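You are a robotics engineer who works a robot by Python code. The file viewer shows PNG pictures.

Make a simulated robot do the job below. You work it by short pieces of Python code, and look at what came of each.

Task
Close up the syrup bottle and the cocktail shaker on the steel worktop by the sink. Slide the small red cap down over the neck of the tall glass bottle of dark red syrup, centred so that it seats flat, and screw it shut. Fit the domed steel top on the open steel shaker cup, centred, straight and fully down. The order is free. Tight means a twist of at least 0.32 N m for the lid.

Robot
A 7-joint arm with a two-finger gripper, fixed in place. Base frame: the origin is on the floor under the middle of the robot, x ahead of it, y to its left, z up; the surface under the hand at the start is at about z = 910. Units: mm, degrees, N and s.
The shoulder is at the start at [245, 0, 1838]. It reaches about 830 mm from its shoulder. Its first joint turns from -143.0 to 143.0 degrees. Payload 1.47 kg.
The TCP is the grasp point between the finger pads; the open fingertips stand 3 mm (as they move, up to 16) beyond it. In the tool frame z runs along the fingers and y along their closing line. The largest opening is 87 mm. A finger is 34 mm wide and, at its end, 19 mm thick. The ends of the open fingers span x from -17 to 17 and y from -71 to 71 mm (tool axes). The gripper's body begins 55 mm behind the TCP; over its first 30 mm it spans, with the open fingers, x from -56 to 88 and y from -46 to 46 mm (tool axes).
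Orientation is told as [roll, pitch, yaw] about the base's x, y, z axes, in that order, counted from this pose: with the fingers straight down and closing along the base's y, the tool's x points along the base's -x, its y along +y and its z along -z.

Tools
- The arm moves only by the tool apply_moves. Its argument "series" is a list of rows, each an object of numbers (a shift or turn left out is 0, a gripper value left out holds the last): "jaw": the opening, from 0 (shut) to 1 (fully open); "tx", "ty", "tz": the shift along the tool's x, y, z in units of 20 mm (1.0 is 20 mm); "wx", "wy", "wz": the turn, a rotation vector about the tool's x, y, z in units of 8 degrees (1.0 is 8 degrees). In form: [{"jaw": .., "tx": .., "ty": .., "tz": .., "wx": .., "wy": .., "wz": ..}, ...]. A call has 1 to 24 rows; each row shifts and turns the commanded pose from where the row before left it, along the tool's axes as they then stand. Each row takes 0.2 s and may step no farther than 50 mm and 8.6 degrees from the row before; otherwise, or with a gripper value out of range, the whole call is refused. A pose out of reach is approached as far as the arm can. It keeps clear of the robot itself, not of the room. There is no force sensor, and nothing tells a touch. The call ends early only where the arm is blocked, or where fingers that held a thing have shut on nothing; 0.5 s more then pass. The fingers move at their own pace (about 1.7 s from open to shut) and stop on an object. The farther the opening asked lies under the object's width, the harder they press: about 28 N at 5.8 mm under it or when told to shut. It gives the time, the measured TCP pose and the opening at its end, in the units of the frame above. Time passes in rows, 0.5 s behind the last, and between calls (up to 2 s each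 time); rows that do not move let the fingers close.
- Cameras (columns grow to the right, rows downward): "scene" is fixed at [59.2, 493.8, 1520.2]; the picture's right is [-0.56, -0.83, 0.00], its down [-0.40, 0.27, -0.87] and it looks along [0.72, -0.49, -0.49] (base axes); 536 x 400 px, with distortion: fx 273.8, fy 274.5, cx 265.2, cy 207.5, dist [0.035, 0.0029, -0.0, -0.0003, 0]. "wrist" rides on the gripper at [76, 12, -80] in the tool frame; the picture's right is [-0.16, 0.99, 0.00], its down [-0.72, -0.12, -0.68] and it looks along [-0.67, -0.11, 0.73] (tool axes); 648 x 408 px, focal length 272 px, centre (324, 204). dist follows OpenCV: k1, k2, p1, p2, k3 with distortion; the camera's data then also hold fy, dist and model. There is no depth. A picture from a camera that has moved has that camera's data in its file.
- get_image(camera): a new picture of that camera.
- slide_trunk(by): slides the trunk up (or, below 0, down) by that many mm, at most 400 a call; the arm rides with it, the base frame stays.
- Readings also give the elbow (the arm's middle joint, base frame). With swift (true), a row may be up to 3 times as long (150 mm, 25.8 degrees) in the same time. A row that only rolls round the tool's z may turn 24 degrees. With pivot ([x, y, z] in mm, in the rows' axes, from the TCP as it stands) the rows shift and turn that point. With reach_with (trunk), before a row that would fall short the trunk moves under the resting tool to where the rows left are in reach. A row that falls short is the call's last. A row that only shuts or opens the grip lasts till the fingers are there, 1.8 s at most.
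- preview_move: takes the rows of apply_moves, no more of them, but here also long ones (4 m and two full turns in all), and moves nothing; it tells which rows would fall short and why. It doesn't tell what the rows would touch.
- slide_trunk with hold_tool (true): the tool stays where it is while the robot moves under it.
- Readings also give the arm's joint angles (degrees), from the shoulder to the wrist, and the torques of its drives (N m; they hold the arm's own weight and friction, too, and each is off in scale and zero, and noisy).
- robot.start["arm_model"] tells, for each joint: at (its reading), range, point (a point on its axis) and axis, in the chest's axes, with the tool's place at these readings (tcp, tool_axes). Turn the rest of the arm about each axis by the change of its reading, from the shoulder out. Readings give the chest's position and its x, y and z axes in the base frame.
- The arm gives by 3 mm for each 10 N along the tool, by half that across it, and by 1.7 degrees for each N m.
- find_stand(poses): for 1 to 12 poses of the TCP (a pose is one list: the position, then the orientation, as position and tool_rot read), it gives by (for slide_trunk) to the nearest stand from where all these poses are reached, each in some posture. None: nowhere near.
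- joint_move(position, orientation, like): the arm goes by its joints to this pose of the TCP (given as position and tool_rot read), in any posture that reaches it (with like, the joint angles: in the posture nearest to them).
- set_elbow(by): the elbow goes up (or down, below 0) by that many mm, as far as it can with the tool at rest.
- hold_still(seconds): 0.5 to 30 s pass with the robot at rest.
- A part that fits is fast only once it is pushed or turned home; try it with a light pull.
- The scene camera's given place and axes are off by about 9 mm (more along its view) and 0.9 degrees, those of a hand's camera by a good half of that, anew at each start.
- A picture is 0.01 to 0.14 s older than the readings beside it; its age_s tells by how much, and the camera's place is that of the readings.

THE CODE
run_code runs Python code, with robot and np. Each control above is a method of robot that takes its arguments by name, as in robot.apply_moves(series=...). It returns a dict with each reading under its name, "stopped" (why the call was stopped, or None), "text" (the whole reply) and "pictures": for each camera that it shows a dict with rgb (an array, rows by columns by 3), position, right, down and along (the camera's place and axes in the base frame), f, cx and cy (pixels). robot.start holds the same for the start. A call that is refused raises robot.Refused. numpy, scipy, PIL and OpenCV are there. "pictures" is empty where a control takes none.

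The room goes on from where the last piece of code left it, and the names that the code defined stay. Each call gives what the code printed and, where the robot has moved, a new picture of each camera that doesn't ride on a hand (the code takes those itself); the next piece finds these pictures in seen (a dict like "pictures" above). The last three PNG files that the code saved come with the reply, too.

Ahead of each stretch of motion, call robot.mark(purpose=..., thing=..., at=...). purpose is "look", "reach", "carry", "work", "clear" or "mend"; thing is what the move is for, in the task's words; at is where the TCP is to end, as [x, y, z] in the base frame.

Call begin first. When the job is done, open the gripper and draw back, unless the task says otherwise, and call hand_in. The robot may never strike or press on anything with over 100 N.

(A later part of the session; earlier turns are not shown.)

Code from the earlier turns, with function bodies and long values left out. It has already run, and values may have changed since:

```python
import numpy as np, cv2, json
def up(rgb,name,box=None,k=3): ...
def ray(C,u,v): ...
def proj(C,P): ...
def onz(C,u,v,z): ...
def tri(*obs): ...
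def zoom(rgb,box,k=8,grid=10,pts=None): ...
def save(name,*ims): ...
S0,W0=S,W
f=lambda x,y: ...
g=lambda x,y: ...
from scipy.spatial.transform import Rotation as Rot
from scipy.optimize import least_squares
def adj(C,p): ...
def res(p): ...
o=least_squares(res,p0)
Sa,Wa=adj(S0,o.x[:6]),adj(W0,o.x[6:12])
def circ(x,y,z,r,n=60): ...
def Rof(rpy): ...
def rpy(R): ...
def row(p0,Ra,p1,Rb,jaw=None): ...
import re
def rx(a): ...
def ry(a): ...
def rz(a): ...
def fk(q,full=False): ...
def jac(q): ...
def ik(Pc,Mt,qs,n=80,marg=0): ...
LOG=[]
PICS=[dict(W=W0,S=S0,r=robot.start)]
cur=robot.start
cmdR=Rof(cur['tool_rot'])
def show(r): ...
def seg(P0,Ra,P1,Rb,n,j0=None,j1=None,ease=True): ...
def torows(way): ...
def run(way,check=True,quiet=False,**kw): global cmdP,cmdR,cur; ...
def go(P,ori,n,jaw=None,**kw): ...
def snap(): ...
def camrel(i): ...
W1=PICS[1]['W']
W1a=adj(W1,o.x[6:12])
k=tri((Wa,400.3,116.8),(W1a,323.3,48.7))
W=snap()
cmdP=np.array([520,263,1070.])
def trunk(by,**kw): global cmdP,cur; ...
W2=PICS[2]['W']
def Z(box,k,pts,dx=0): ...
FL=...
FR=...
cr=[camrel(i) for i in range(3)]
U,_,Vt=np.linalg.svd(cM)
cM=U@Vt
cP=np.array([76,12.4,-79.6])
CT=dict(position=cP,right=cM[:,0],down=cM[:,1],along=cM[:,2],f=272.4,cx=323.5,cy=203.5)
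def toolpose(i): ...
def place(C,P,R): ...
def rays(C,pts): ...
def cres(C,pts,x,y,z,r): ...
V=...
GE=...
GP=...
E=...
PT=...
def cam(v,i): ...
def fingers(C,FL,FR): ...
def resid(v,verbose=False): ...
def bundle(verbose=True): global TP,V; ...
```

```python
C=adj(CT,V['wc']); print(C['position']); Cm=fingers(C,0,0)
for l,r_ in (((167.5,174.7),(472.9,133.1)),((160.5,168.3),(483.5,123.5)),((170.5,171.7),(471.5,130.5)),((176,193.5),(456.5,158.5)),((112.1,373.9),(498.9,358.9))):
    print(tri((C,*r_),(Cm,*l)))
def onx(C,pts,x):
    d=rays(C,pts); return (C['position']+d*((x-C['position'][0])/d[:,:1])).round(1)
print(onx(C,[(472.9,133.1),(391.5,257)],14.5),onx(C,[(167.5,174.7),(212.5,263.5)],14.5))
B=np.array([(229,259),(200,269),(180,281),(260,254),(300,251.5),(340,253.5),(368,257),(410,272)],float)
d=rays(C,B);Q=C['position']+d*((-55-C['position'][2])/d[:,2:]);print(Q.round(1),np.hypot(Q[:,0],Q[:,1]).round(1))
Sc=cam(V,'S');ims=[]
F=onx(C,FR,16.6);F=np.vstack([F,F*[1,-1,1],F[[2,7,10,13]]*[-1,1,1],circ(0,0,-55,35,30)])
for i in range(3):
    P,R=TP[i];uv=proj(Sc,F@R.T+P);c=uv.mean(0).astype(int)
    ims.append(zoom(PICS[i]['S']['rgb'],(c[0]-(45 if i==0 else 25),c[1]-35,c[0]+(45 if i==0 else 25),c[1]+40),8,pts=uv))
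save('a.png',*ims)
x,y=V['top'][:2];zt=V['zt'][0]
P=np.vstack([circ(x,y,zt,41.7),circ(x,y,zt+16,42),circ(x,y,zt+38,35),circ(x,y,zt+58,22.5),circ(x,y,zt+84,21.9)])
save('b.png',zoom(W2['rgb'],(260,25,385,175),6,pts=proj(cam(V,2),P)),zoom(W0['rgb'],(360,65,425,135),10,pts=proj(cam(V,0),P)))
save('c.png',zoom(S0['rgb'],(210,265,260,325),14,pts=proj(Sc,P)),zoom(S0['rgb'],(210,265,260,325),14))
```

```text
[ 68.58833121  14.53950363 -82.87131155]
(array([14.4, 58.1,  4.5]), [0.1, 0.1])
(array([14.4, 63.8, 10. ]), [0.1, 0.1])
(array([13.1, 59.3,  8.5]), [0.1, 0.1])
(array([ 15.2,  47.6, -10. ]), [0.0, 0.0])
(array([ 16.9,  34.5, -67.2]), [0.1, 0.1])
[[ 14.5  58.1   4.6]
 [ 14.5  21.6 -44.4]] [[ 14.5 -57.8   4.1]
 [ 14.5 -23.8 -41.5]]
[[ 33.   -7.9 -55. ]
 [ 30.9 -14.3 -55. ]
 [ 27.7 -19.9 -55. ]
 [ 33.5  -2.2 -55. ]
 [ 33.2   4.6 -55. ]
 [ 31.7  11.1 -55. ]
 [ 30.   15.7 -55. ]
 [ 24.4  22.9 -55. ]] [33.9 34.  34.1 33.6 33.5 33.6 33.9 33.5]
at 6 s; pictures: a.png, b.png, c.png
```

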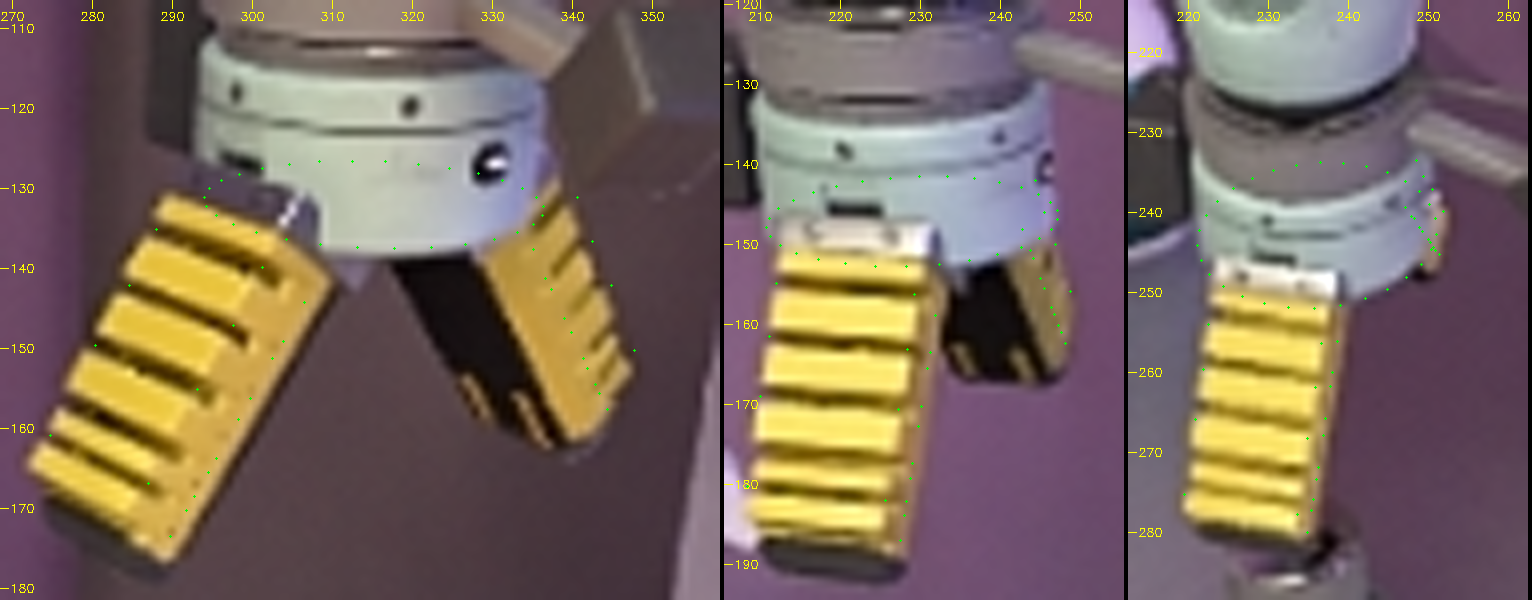

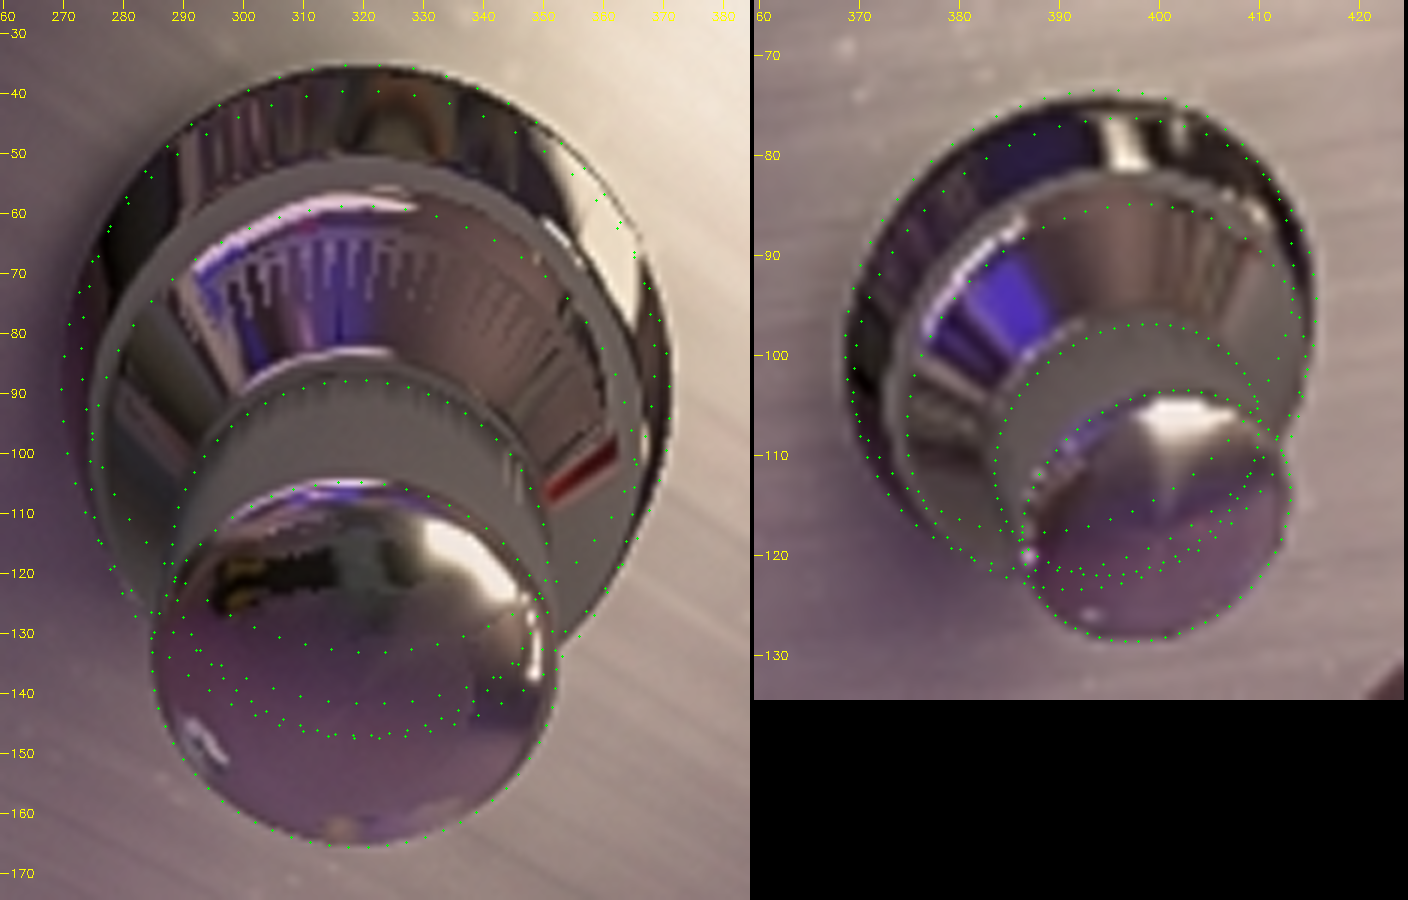

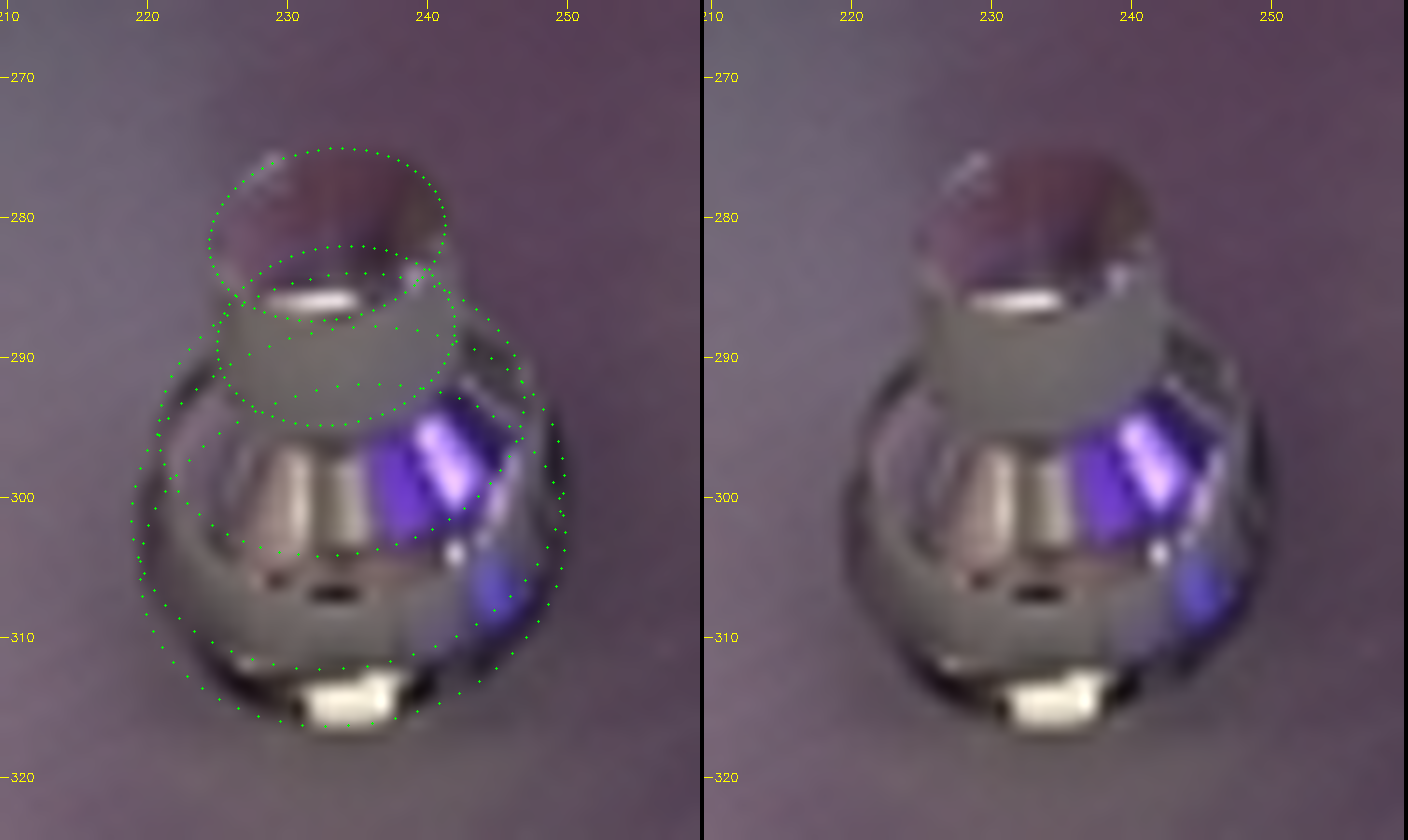

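```python
robot.mark(purpose='reach',thing='domed steel top',at=[536,273,985])
go([536,272.6,1002],[0,0,42],5,jaw=.68)
W=snap(); V['p3']=np.zeros(6); TP.append(toolpose(3))
save('a.png',zoom(W['rgb'],(130,40,510,330),4,20,pts=proj(cam(V,3),P)))
save('b.png',zoom(PICS[3]['S']['rgb'],(200,235,290,330),10))
```

```text
{'stopped': None, 'clock': 7.4, 'position': [535.4, 272.7, 1001.1], 'tool_rot': [0.1, 0.2, 41.8], 'width': 59.9, 'joint angles': [-6.1, 15.5, -21.0, 3.4, -29.0, -23.7, 7.9], 'joint torques': [0.68, 14.58, -2.83, 1.86, -0.04, 0.02, 0.0]} trunk -232.2
pic 3
at 7 s; pictures: scene, a.png, b.png
```

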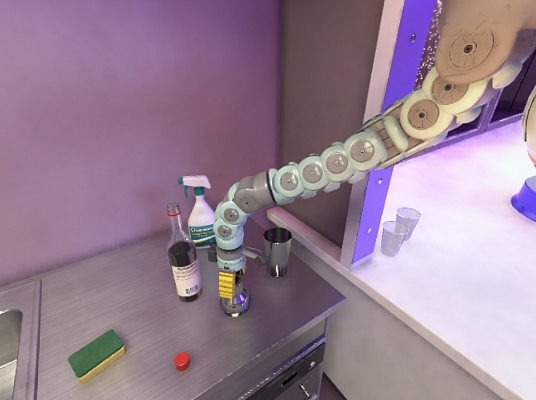

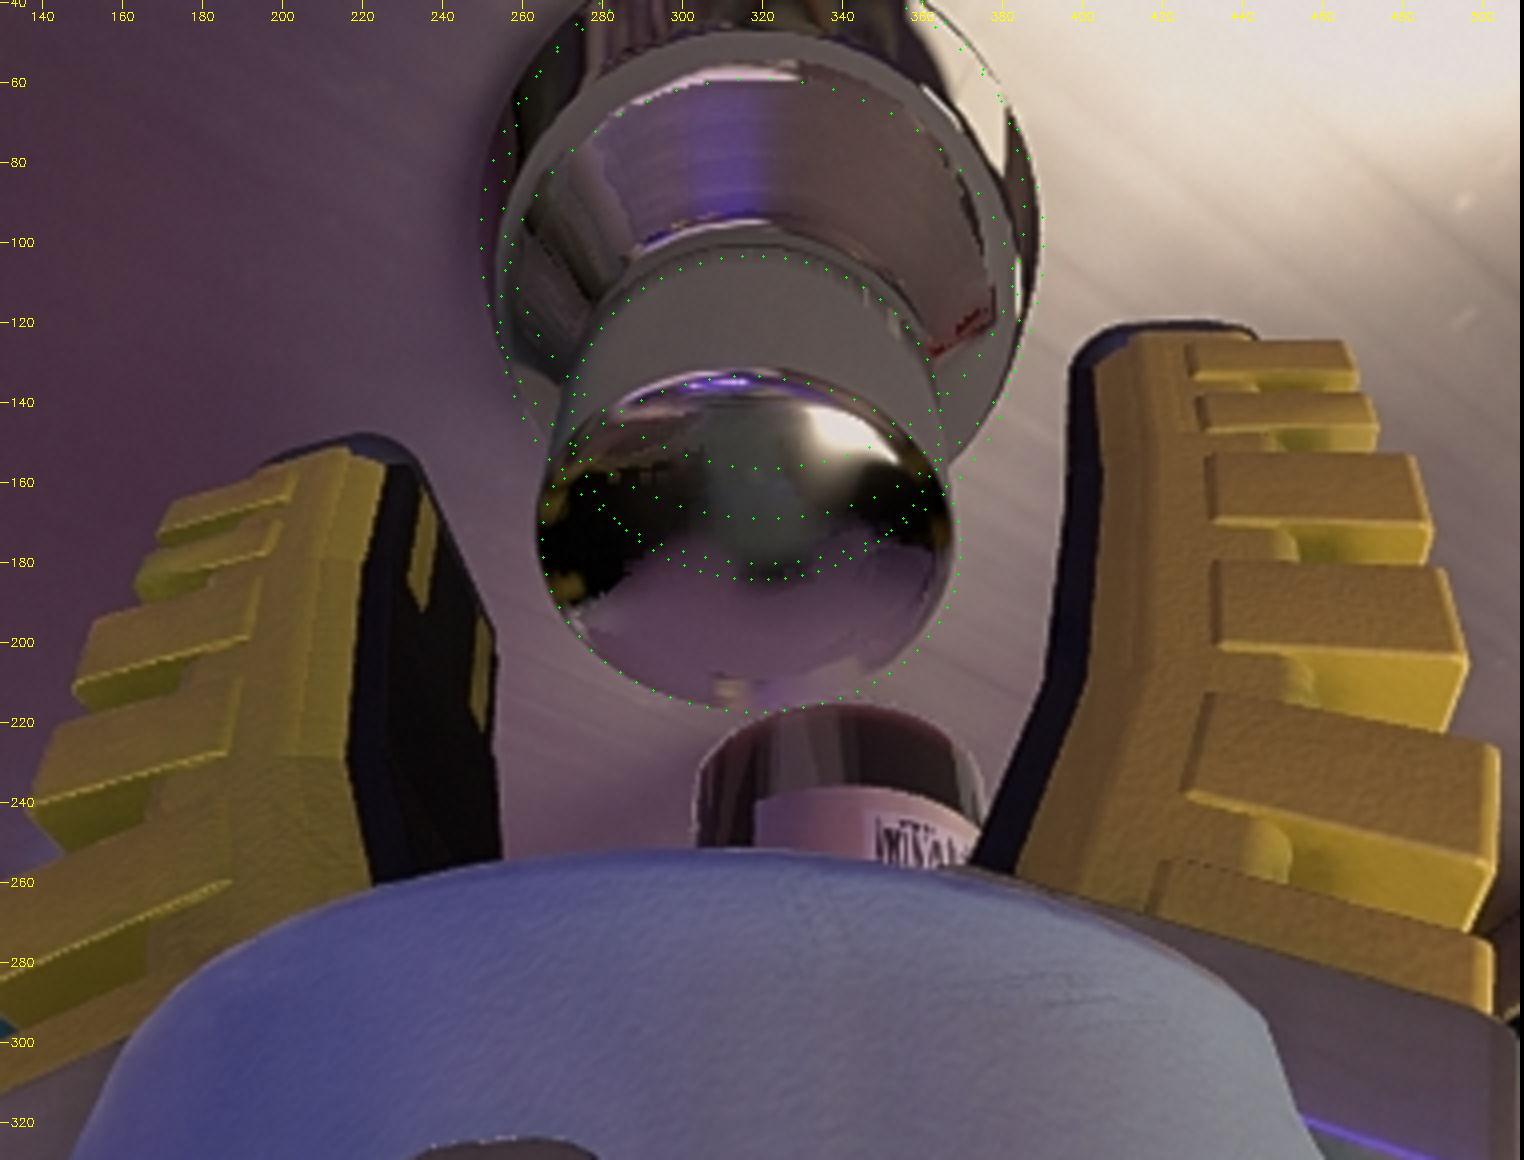

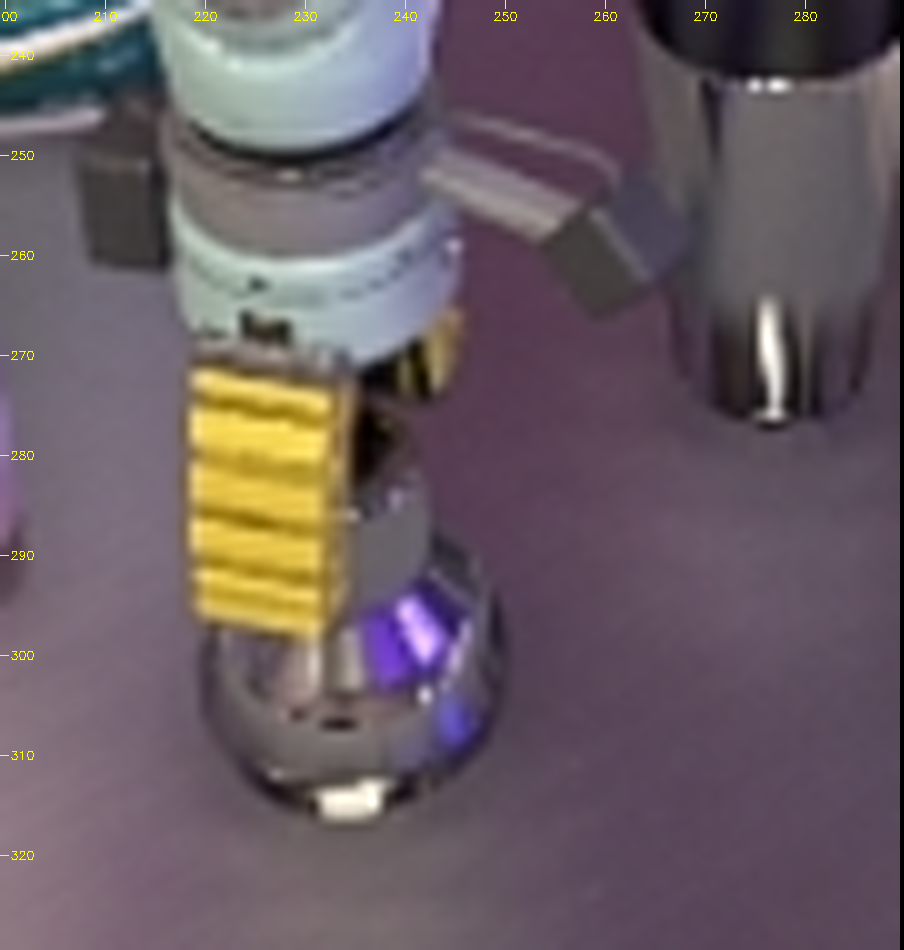

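```python
E.append((3,'knob',Z((130,40),4,[(535,530),(556,603),(610,665),(680,700),(750,711),(830,697),(895,657),(938,603),(953,540)])))
l=Z((130,40),4,[(383,466),(361,562),(346,758),(372,884)]); r_=Z((130,40),4,[(1096,367),(1104,458),(1086,668),(1017,875)])
l2=Z((130,40),4,[(293,498),(277,551),(248,636),(227,750),(230,881),(158,531),(74,688),(31,810)]); r2=Z((130,40),4,[(1188,377),(1199,427),(1210,521),(1215,646),(1188,793),(1353,379),(1428,528),(1462,659)])
FL=np.vstack([FL,l2]);FR=np.vstack([FR,r2])
bundle(False)
C=adj(CT,V['wc']); print(C['position']); Cm=fingers(C,0,0)
for a,b_ in zip(l,r_): print(tri((C,*b_),(Cm,*a)))
print(onx(C,l,14.5),onx(C,r_,14.5))
print('pad',onx(C,Z((130,40),4,[(412,472),(393,560),(383,755),(412,872)]),14.5),onx(C,Z((130,40),4,[(1067,378),(1068,468),(1045,670),(970,862)]),14.5))
```

```text
wc [ 3.26  7.54  2.55  0.29 -0.36 -0.23] +- [0.4 3.1 3.1 0.1 0.1 0. ]
sc [ 0.6   6.44 -7.41 -0.8   0.07  0.35] +- [3.1 4.7 2.9 0.3 0.2 0.2]
zt [908.08] +- [4.5]
top [536.82 272.92 992.13  41.91  21.93 994.23] +- [1.1 0.6 4.3 0.4 0.2 4.4]
cup [ 577.29   99.41 1046.37   41.42   31.07] +- [1.5 0.8 4.4 0.2 0.8]
cap [458.71 448.    18.54  15.65] +- [1.1 1.1 1.3 0.2]
corner [377.96   1.68] +- [1.3 1.1]
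bot [ 644.28  362.87 1180.82   15.62   35.43] +- [1.7 1.2 4.4 0.5 1.2]
fx [16.62] +- [1.]
s1 [ 478.58 -203.91 1001.1 ] +- [2.9 5.7 7.1]
s2 [ 480.14 -205.79 1176.6 ] +- [4.1 8.9 6.7]
sill [ 994.46 -148.28  842.54] +- [12.5  8.3 12.8]
p0 [ 0.22 -0.04  0.07  0.02 -0.04 -0.02] +- [0.4 0.3 0.3 0.1 0.1 0.1]
p1 [-0.16 -0.18  0.04 -0.04  0.03  0.01] +- [0.3 0.3 0.3 0.1 0.1 0.1]
p2 [ 0.15 -0.1  -0.16 -0.02 -0.02 -0.  ] +- [0.3 0.3 0.3 0.1 0.1 0.1]
p3 [-0.18  0.36  0.07 -0.    0.    0.  ] +- [0.3 0.3 0.3 0.1 0.1 0.1]
[ 68.32123584  14.47706694 -82.86066833]
(array([14.7, 35.6, 11.5]), [0.0, 0.0])
(array([15. , 32.9, -4.7]), [0.4, 0.4])
(array([ 14.7,  26.7, -29. ]), [0.4, 0.4])
(array([ 16.5,  19.4, -44.4]), [1.4, 1.4])
[[ 14.5 -35.8  11.9]
 [ 14.5 -33.1  -4.6]
 [ 14.5 -26.7 -29.3]
 [ 14.5 -21.2 -41.1]] [[ 14.5  35.7  12. ]
 [ 14.5  33.2  -3.3]
 [ 14.5  26.8 -28.3]
 [ 14.5  19.7 -44.7]]
pad [[ 14.5 -32.1   9.9]
 [ 14.5 -29.9  -4.9]
 [ 14.5 -23.8 -29.4]
 [ 14.5 -18.6 -40.4]] [[ 14.5  32.7  10.7]
 [ 14.5  30.1  -4.1]
 [ 14.5  24.1 -28. ]
 [ 14.5  17.1 -43.5]]
at 7 s; pictures: none, as the robot has not moved
```

```python
way=seg(cmdP,cmdR,[537,272.8,985.5],Rof([0,0,42]),3,j1=.6)
way.append((way[-1][0],way[-1][1],.3))
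run(way)
W=snap(); TP.append(toolpose(4))
x,y=V['top'][:2];zt=V['zt'][0]
def topmodel(x,y,zt): return np.vstack([circ(x,y,zt,41.8),circ(x,y,zt+38,35),circ(x,y,zt+84,21.9)])
save('a.png',zoom(W['rgb'],(130,0,510,290),4,20,pts=proj(cam(V,4),topmodel(x,y,zt))))
```

```text
{'stopped': None, 'clock': 9.2, 'position': [536.7, 273.9, 985.7], 'tool_rot': [0.1, 0.1, 41.8], 'width': 42.2, 'joint angles': [-14.8, 17.5, -15.9, 1.3, -21.0, -21.2, 8.8], 'joint torques': [0.61, 13.53, -1.97, 1.62, -0.04, 0.12, 0.04]} trunk -232.2
pic 4
at 9 s; pictures: scene, a.png
```

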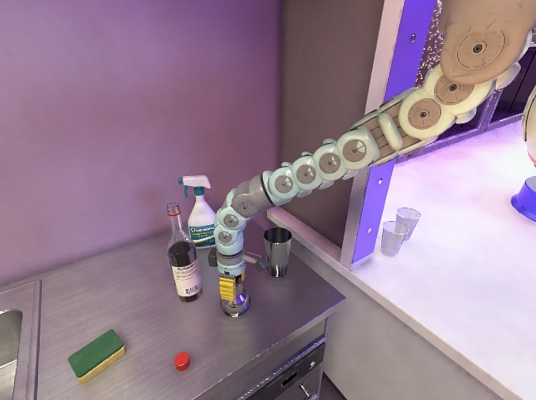

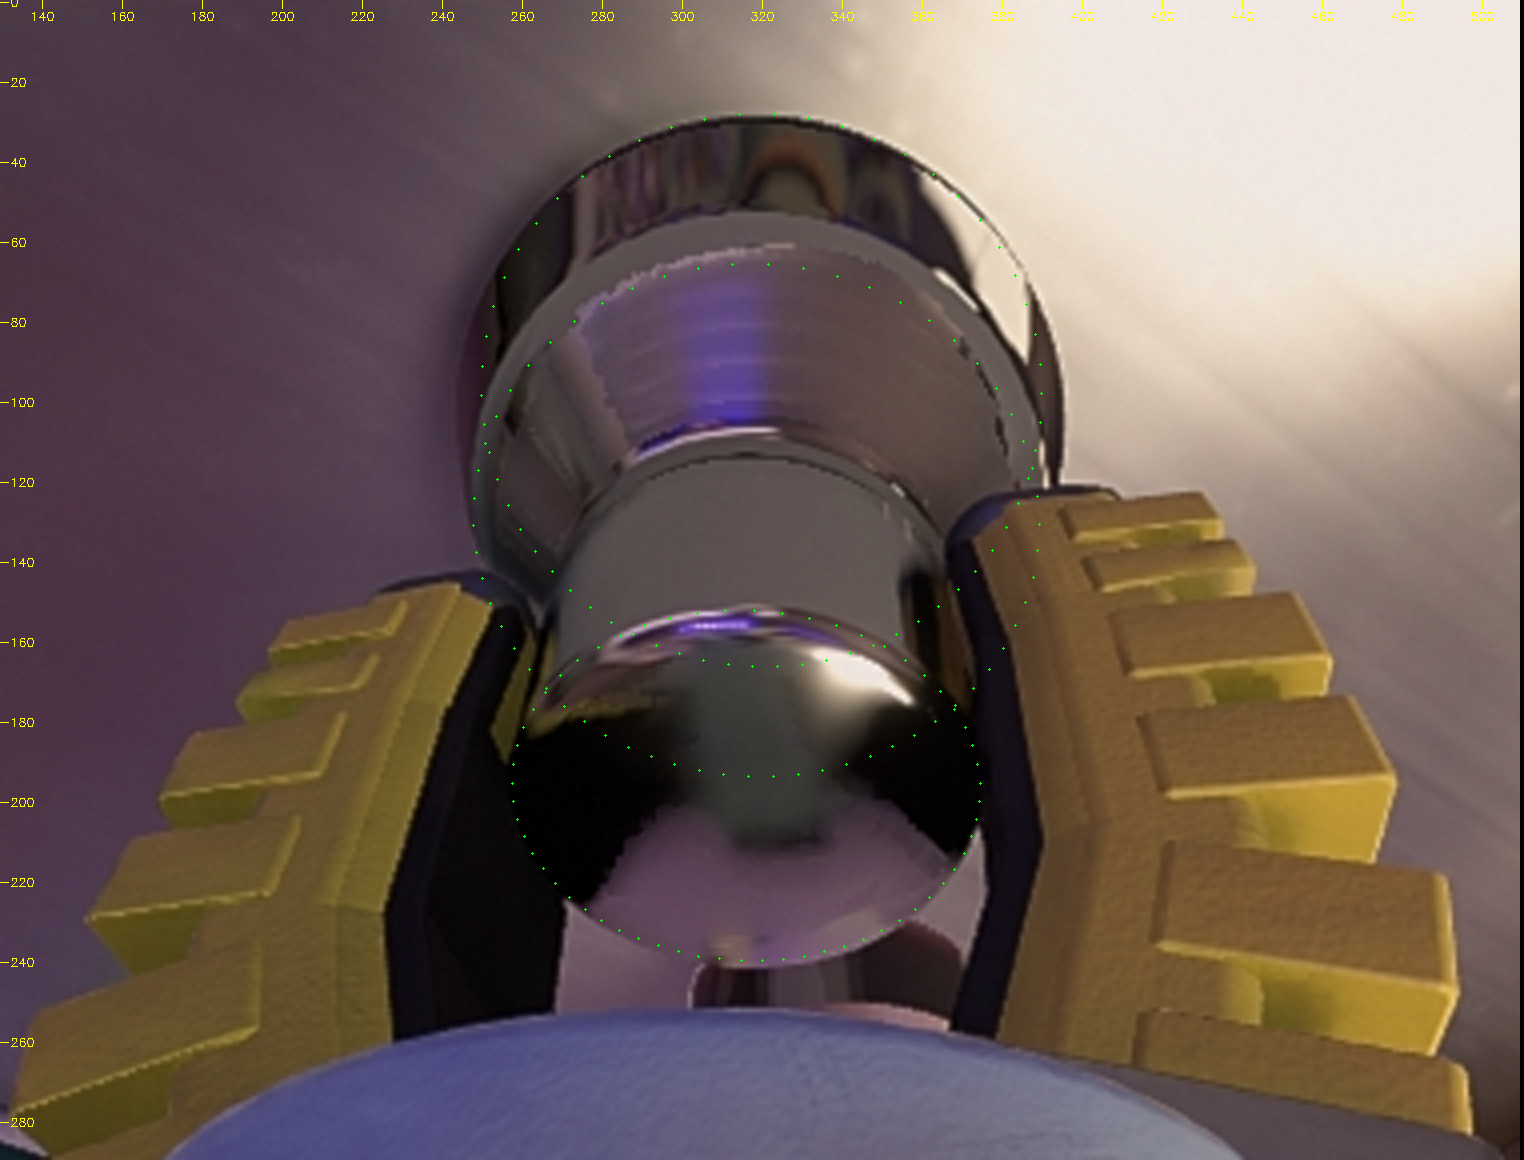

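```python
def bez(ctrl,Rb,n,jaw=None,rs=(0,1)):
    pts=np.array([cmdP]+[np.array(c,float) for c in ctrl]); t=np.linspace(0,1,400)[:,None]; from math import comb
    m=len(pts)-1; B=sum(comb(m,i)*t**i*(1-t)**(m-i)*pts[i] for i in range(m+1))
    L=np.r_[0,np.cumsum(np.linalg.norm(np.diff(B,axis=0),axis=1))]; rv=Rot.from_matrix(cmdR.T@Rb).as_rotvec(); out=[]
    for i in range(1,n+1):
        s=i/n; s=.5*s+.5*(.5-.5*np.cos(np.pi*s)); a=np.clip((i/n-rs[0])/(rs[1]-rs[0]),0,1)
        out.append((np.array([np.interp(s*L[-1],L,B[:,k]) for k in range(3)]),cmdR@Rot.from_rotvec(rv*a).as_matrix(),jaw))
    return out
robot.mark(purpose='carry',thing='domed steel top',at=[577,99,1112])
run(bez([[536,272,1080],[530,250,1148],[537,174,1148]],Rof([0,0,42]),10))
W=snap(); TP.append(toolpose(5)); V['p5']=np.zeros(6)
Pm=np.vstack([circ(*V['cup'][:4]),topmodel(*(TP[5][0]+np.r_[x,y,zt]-TP[4][0]))])
save('a.png',zoom(W['rgb'],(90,0,470,290),4,20,pts=proj(cam(V,5),Pm)))
save('b.png',zoom(PICS[5]['S']['rgb'],(220,170,320,285),10))
```

```text
{'stopped': None, 'clock': 12.2, 'position': [536.3, 175.1, 1147.3], 'tool_rot': [0.1, 0.1, 41.7], 'width': 41.9, 'joint angles': [-13.8, 7.4, -30.4, 25.9, -66.5, -39.4, -41.3], 'joint torques': [-0.13, 13.31, -1.94, 1.2, 0.03, 0.02, 0.09]} trunk -230.6
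pic 5
at 12 s; pictures: scene, a.png, b.png
```

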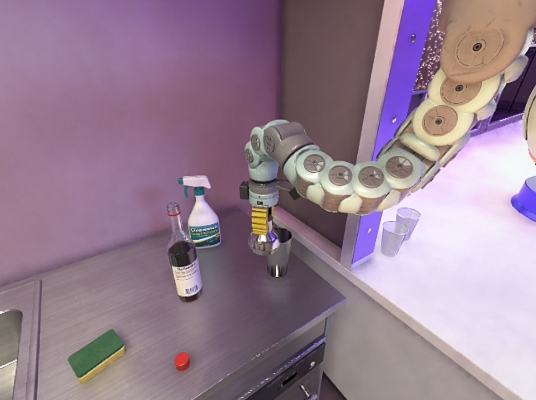

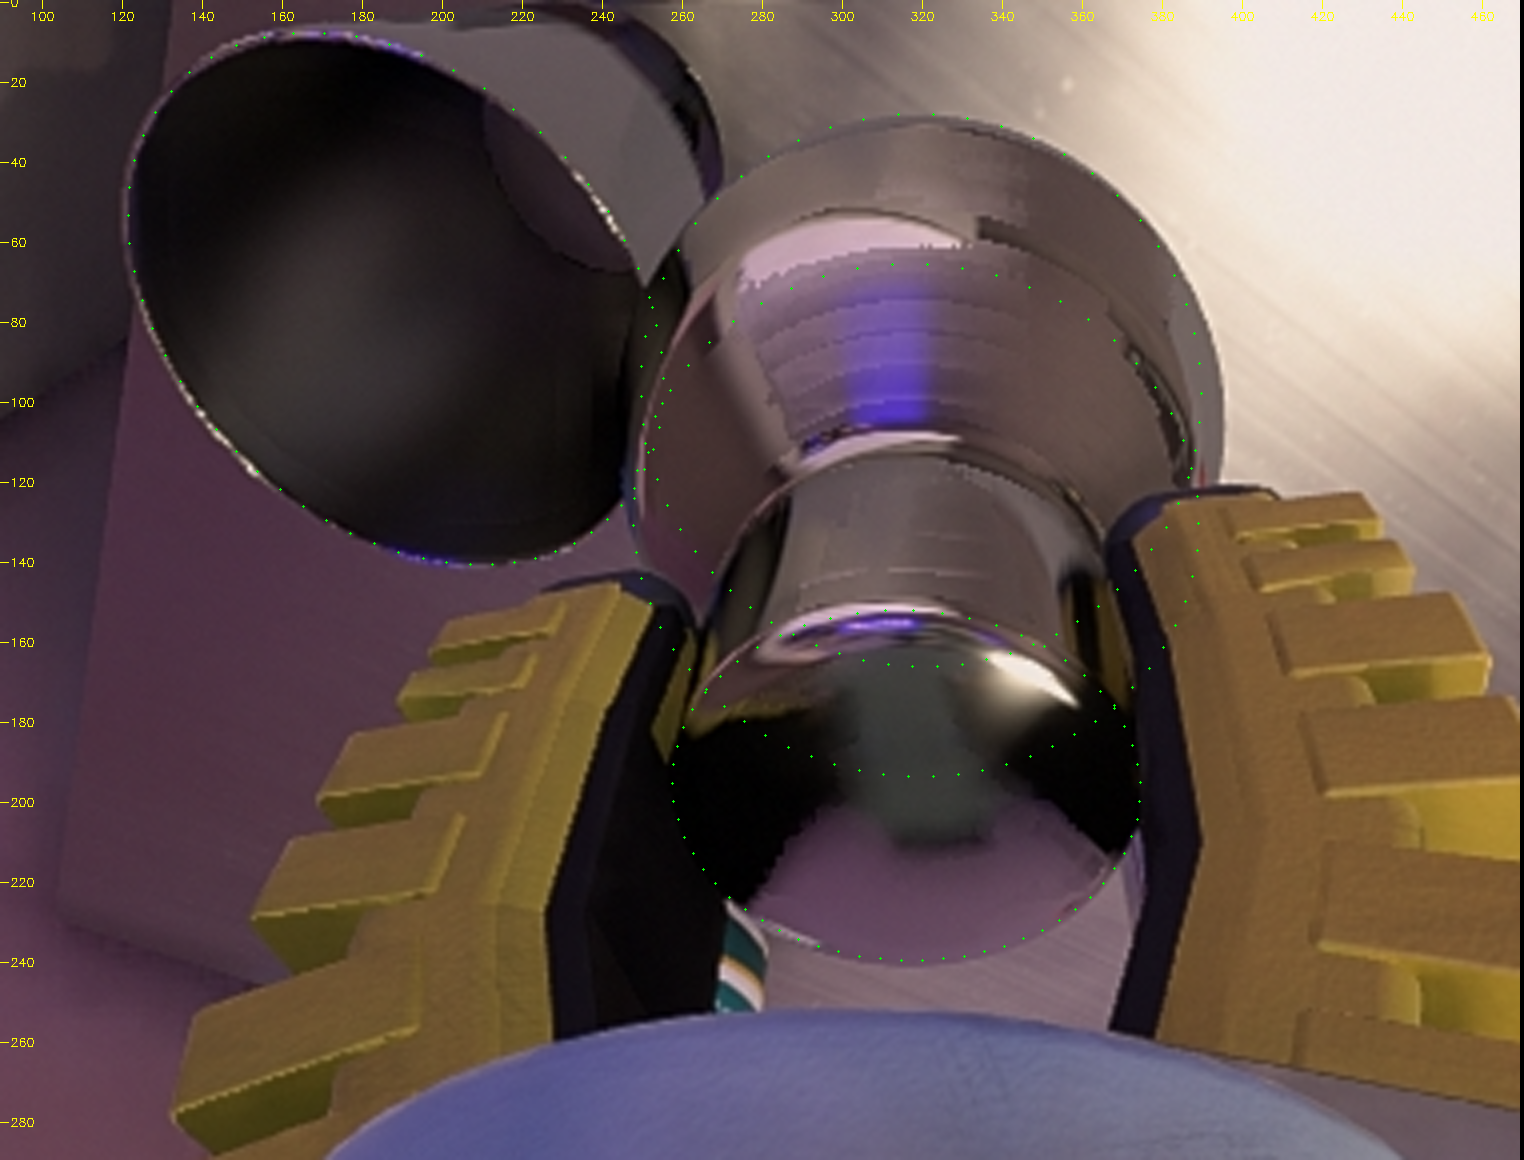

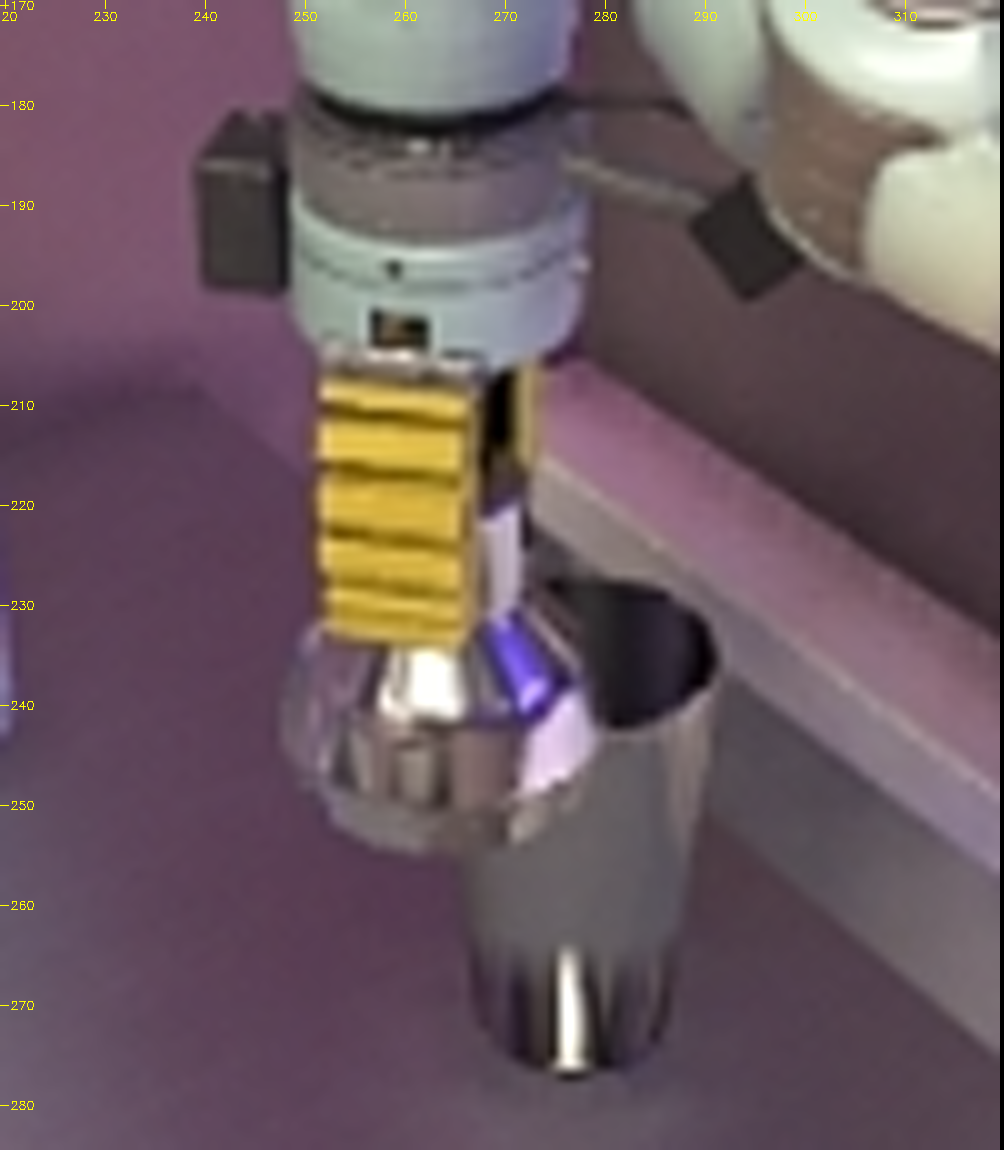

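```python
E.append((5,'rim',Z((90,0),4,[(122,210),(140,128),(187,69),(245,39),(320,28),(400,42),(486,85),(570,160),(618,226),(133,285),(176,385),(247,473),(325,523),(420,563),(500,567),(570,552)])))
E.append((5,'cupb',Z((90,0),4,[(620,12),(680,58),(712,112),(723,160)])))
V['fl']=np.array([17.]); GE['skirt']=lambda v:(*v['top'][:2],v['zt'][0]+v['fl'][0],v['top'][3])
E=[e for e in E if not(e[0]=='S' and e[1]=='skirt')]
E.append((2,'skirt',Z((260,25),8,[(84,490),(100,390),(897,520),(888,420),(880,630)])))
E.append((1,'skirt',Z((290,0),10,[(52,330),(75,190),(160,58),(643,340),(620,200),(600,500),(95,500)])))
E=[e for e in E if not(e[0]==0 and e[1]=='skirt')]
E.append((0,'skirt',Z((265,65),8,[(831,280),(850,370),(1209,240),(1195,315)])))
bundle(False); C=adj(CT,V['wc']); print(C['position'])
fl=np.vstack([Z((90,0),4,[(925,115),(1000,126),(1090,168),(1165,238),(1210,320),(1225,410),(835,127),(745,170),(685,228),(622,470)]),Z((130,0),4,[(456,400),(470,330),(520,235),(600,158)])])
kn=Z((90,0),4,[(730,903),(800,945),(900,967),(1000,954),(1080,912),(1125,856)])
zf=TP[4][0][2]-V['zt'][0]-V['fl'][0]; zk=TP[4][0][2]-V['top'][2]
s=least_squares(lambda a:cres(C,fl,a[0],a[1],zf,a[2]),[0,0,41]);print('flange in tool',s.x,zf,s.fun.round(1)); flc=s.x
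s=least_squares(lambda a:cres(C,kn,a[0],a[1],zk,V['top'][4]),[0,0]);print('knob in tool',s.x,zk,s.fun.round(1))
print('by grasp',TP[4][1].T@(np.r_[V['top'][:2],V['zt']+V['fl']]-TP[4][0]))
```

```text
wc [ 3.38  6.86  2.43  0.24 -0.41 -0.22] +- [0.4 3.  3.  0.1 0.1 0. ]
sc [ 0.97  6.53 -8.95 -0.79  0.06  0.36] +- [3.1 4.7 2.9 0.3 0.2 0.2]
zt [905.78] +- [4.5]
top [536.71 272.88 991.33  43.47  22.04 993.78] +- [1.  0.6 4.2 0.2 0.2 4.3]
cup [ 576.46   99.35 1047.32   41.71   29.87] +- [1.2 0.7 4.2 0.2 0.6]
cap [459.15 448.45  19.39  15.58] +- [1.  1.  1.3 0.2]
corner [378.02   0.61] +- [1.3 1.1]
bot [ 644.68  363.   1180.21   15.7    34.97] +- [1.6 1.1 4.3 0.5 1.2]
fx [16.68] +- [1.]
s1 [ 478.39 -204.85 1000.48] +- [2.9 5.7 7.1]
s2 [ 479.69 -206.35 1176.45] +- [4.1 8.9 6.7]
sill [ 997.06 -150.38  840.58] +- [12.5  8.3 12.9]
p0 [ 0.18 -0.04  0.1   0.01 -0.04 -0.03] +- [0.4 0.3 0.3 0.1 0.1 0.1]
p1 [-0.09 -0.1   0.03 -0.04 -0.    0.01] +- [0.3 0.3 0.3 0.1 0.1 0.1]
p2 [ 0.06 -0.16  0.05 -0.05 -0.01 -0.  ] +- [0.3 0.3 0.3 0.1 0.1 0.1]
p3 [-0.2   0.36  0.06  0.    0.01  0.  ] +- [0.3 0.3 0.3 0.1 0.1 0.1]
p5 [ 0.07 -0.02 -0.24  0.01  0.01  0.  ] +- [0.3 0.3 0.4 0.1 0.1 0.1]
fl [9.95] +- [1.8]
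[ 68.87391953  14.69581365 -82.48364295]
flange in tool [-0.21763172 -0.04841545 43.81513696] 69.63509866034977 [ 0.4  0.3 -0.1 -0.1  0.  -0.3  0.2 -0.1 -0.7  0.6  0.5 -0.3 -0.8  0.4]
knob in tool [-0.59561149 -0.16180625] -5.96229404999508 [-0.1 -0.1  0.1  0.  -0.  -0.1]
by grasp [ 0.35503086 -0.10310803 69.63578313]
at 12 s; pictures: none, as the robot has not moved
```

```python
print([ (t[0].round(1),rpy(t[1]).round(2)) for t in TP[1:]])
run(bez([[565,120,1149],[576.8,99,1149],[576.8,99,1134]],Rof([0,0,42]),6))
W=snap(); TP.append(toolpose(6)); print(TP[6][0],rpy(TP[6][1]))
Pm=np.vstack([circ(*V['cup'][:4]),circ(*GE['cupb'](V))])
save('a.png',zoom(W['rgb'],(220,0,420,160),7,20,pts=proj(cam(V,6),Pm)))
Pm=np.vstack([Pm,circ(0,0,zf,43.6)@TP[6][1].T+TP[6][0]])
save('b.png',zoom(PICS[6]['S']['rgb'],(250,195,305,285),12),zoom(PICS[6]['S']['rgb'],(250,195,305,285),12,pts=proj(cam(V,'S'),Pm)))
```

```text
[(array([ 520.2,  263.7, 1299.6]), array([-0.09,  0.1 , 41.71])), (array([ 519.6,  263.8, 1069.7]), array([-0.04, -0.  , 41.64])), (array([ 535.6,  272.5, 1001. ]), array([ 0.12,  0.2 , 41.79])), (array([537.1, 273.2, 985.4]), array([ 0.12,  0.1 , 41.78])), (array([ 536.8,  174.2, 1148. ]), array([ 0.18,  0.08, 41.71]))]
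{'stopped': None, 'clock': 13.9, 'position': [575.7, 100.4, 1133.5], 'tool_rot': [0.1, 0.1, 41.8], 'width': 41.9, 'joint angles': [1.3, 7.3, -28.5, 25.0, -60.9, -39.0, -52.5], 'joint torques': [0.3, 13.14, -2.05, 1.28, 0.0, 0.08, 0.06]} trunk -230.6
pic 6
[ 576.37311503  100.03173979 1133.69895318] [ 0.15916251  0.10788991 41.76773882]
at 14 s; pictures: scene, a.png, b.png
```

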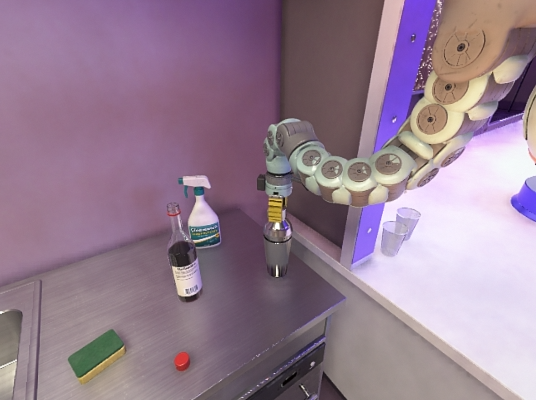

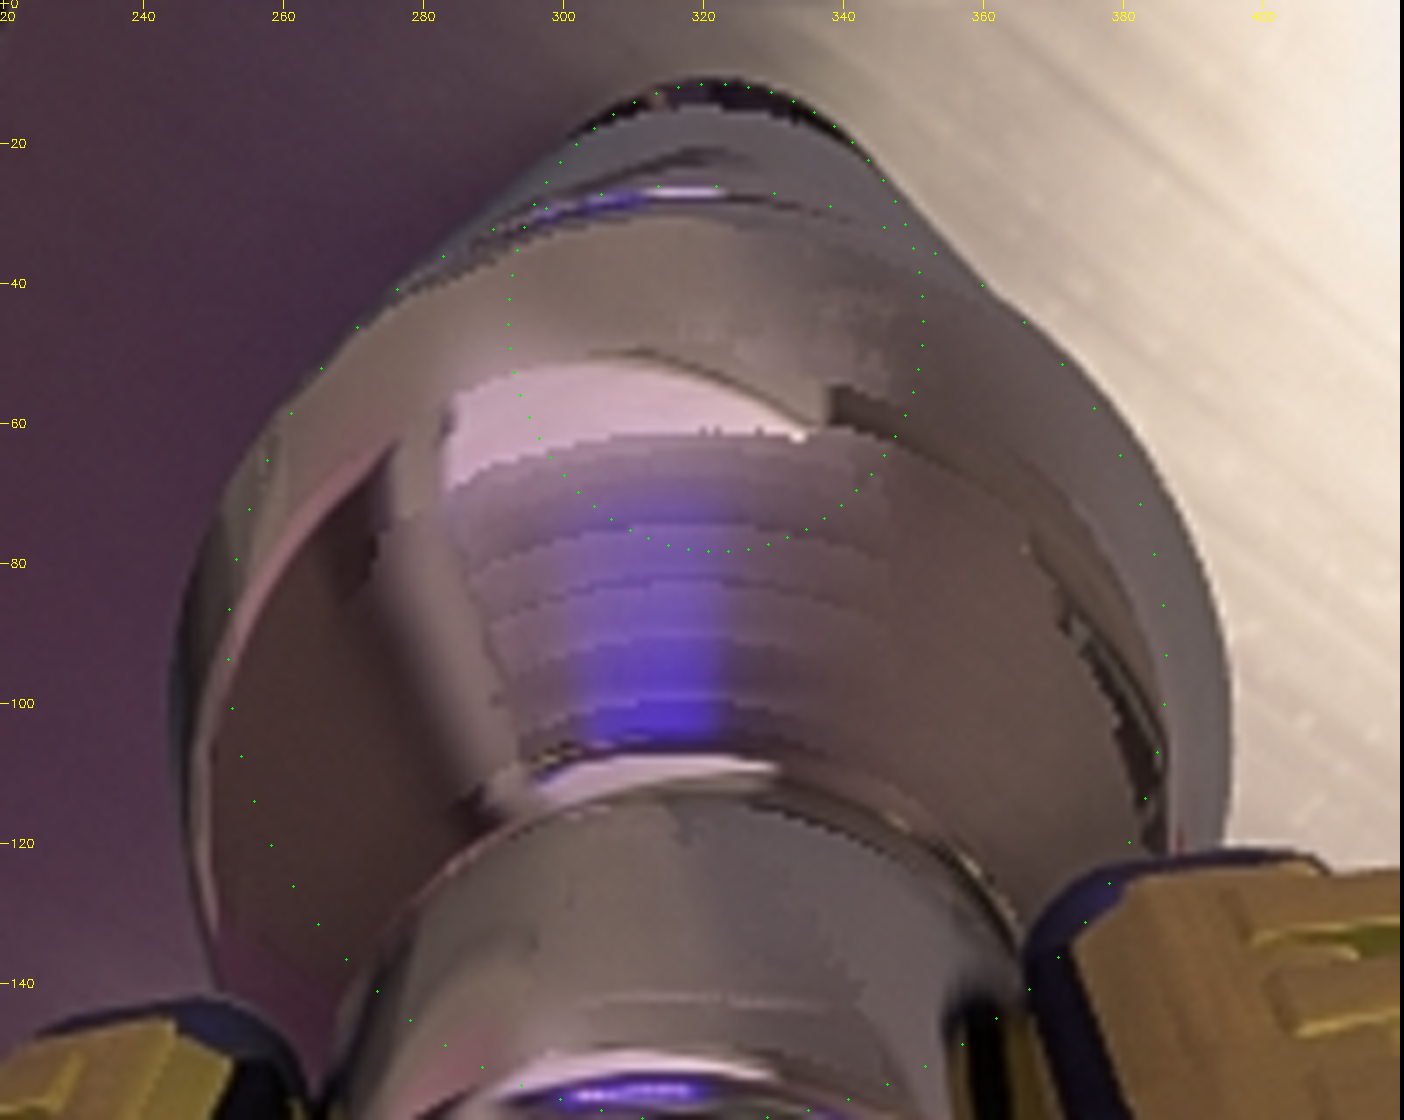

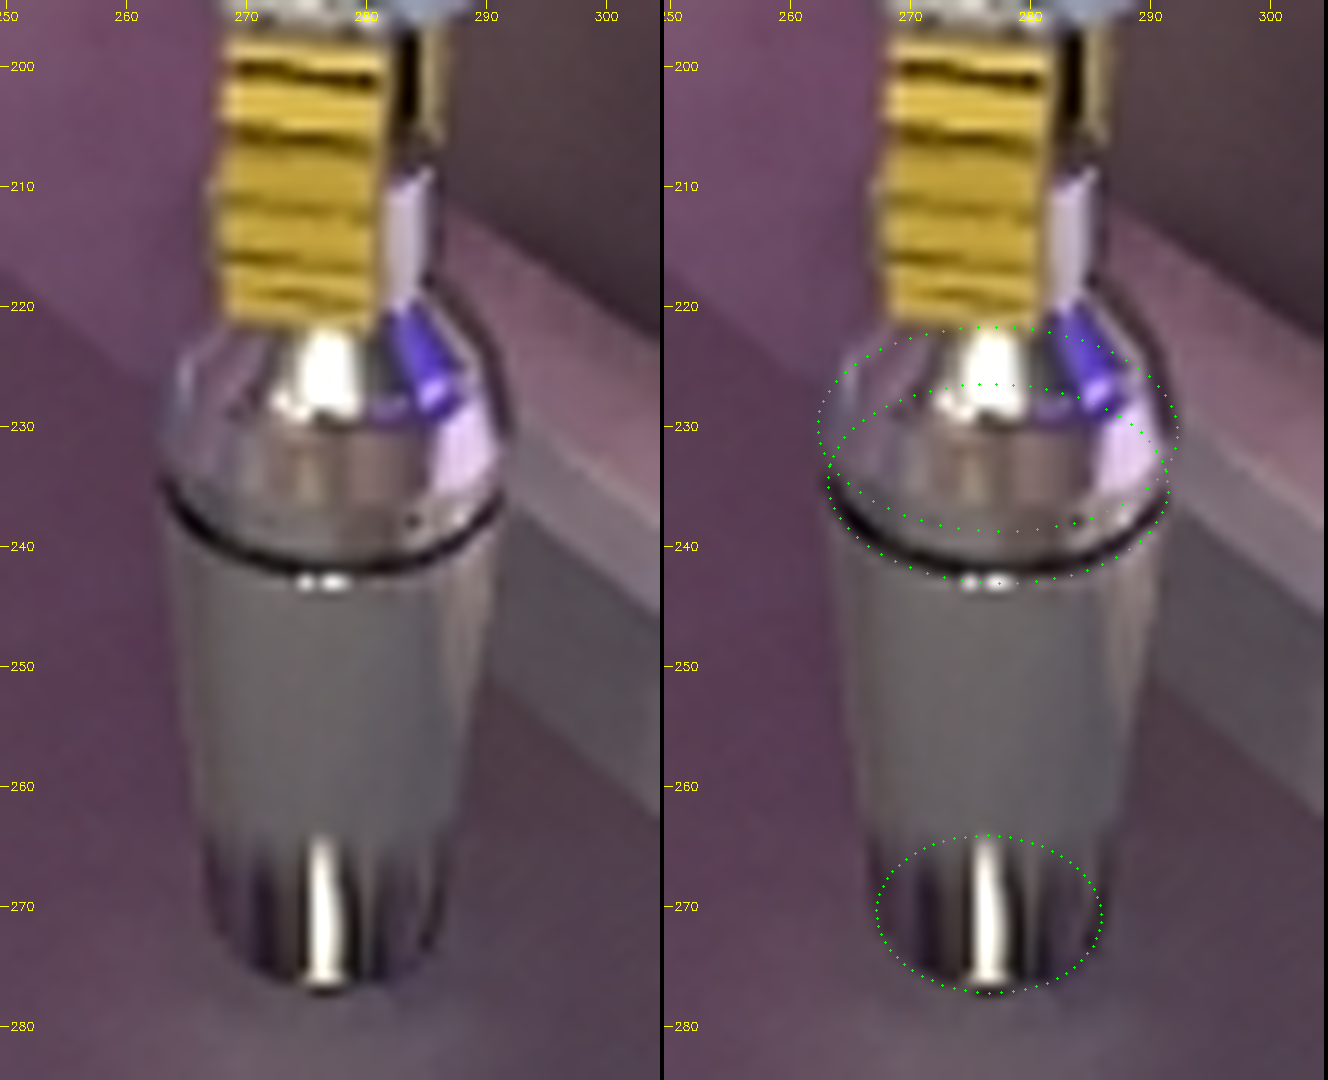

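```python
go([576.9,98.7,1115],[0,0,42],5)
W=snap(); TP.append(toolpose(7)); print(TP[7][0],rpy(TP[7][1]))
Pm=np.vstack([circ(*V['cup'][:4]),circ(*GE['cupb'](V))])
def shk(i):
    save('a.png',zoom(PICS[i]['W']['rgb'],(220,0,420,260),4,20,pts=np.vstack([proj(cam(V,i),Pm),fl,kn])),zoom(PICS[i]['S']['rgb'],(250,195,305,285),12))
shk(7)
```

```text
{'stopped': None, 'clock': 15.2, 'position': [578.4, 100.1, 1121.9], 'tool_rot': [1.1, 0.1, 41.8], 'width': 45.0, 'joint angles': [4.3, 6.9, -28.4, 23.9, -58.3, -38.3, -51.1], 'joint torques': [0.08, -8.49, 0.33, -4.93, -0.12, 0.06, 0.15]} trunk -230.1
pic 7
[ 578.97875684   99.85679456 1121.84956398] [ 1.15457646  0.18463727 41.84354199]
at 15 s; pictures: scene, a.png
```

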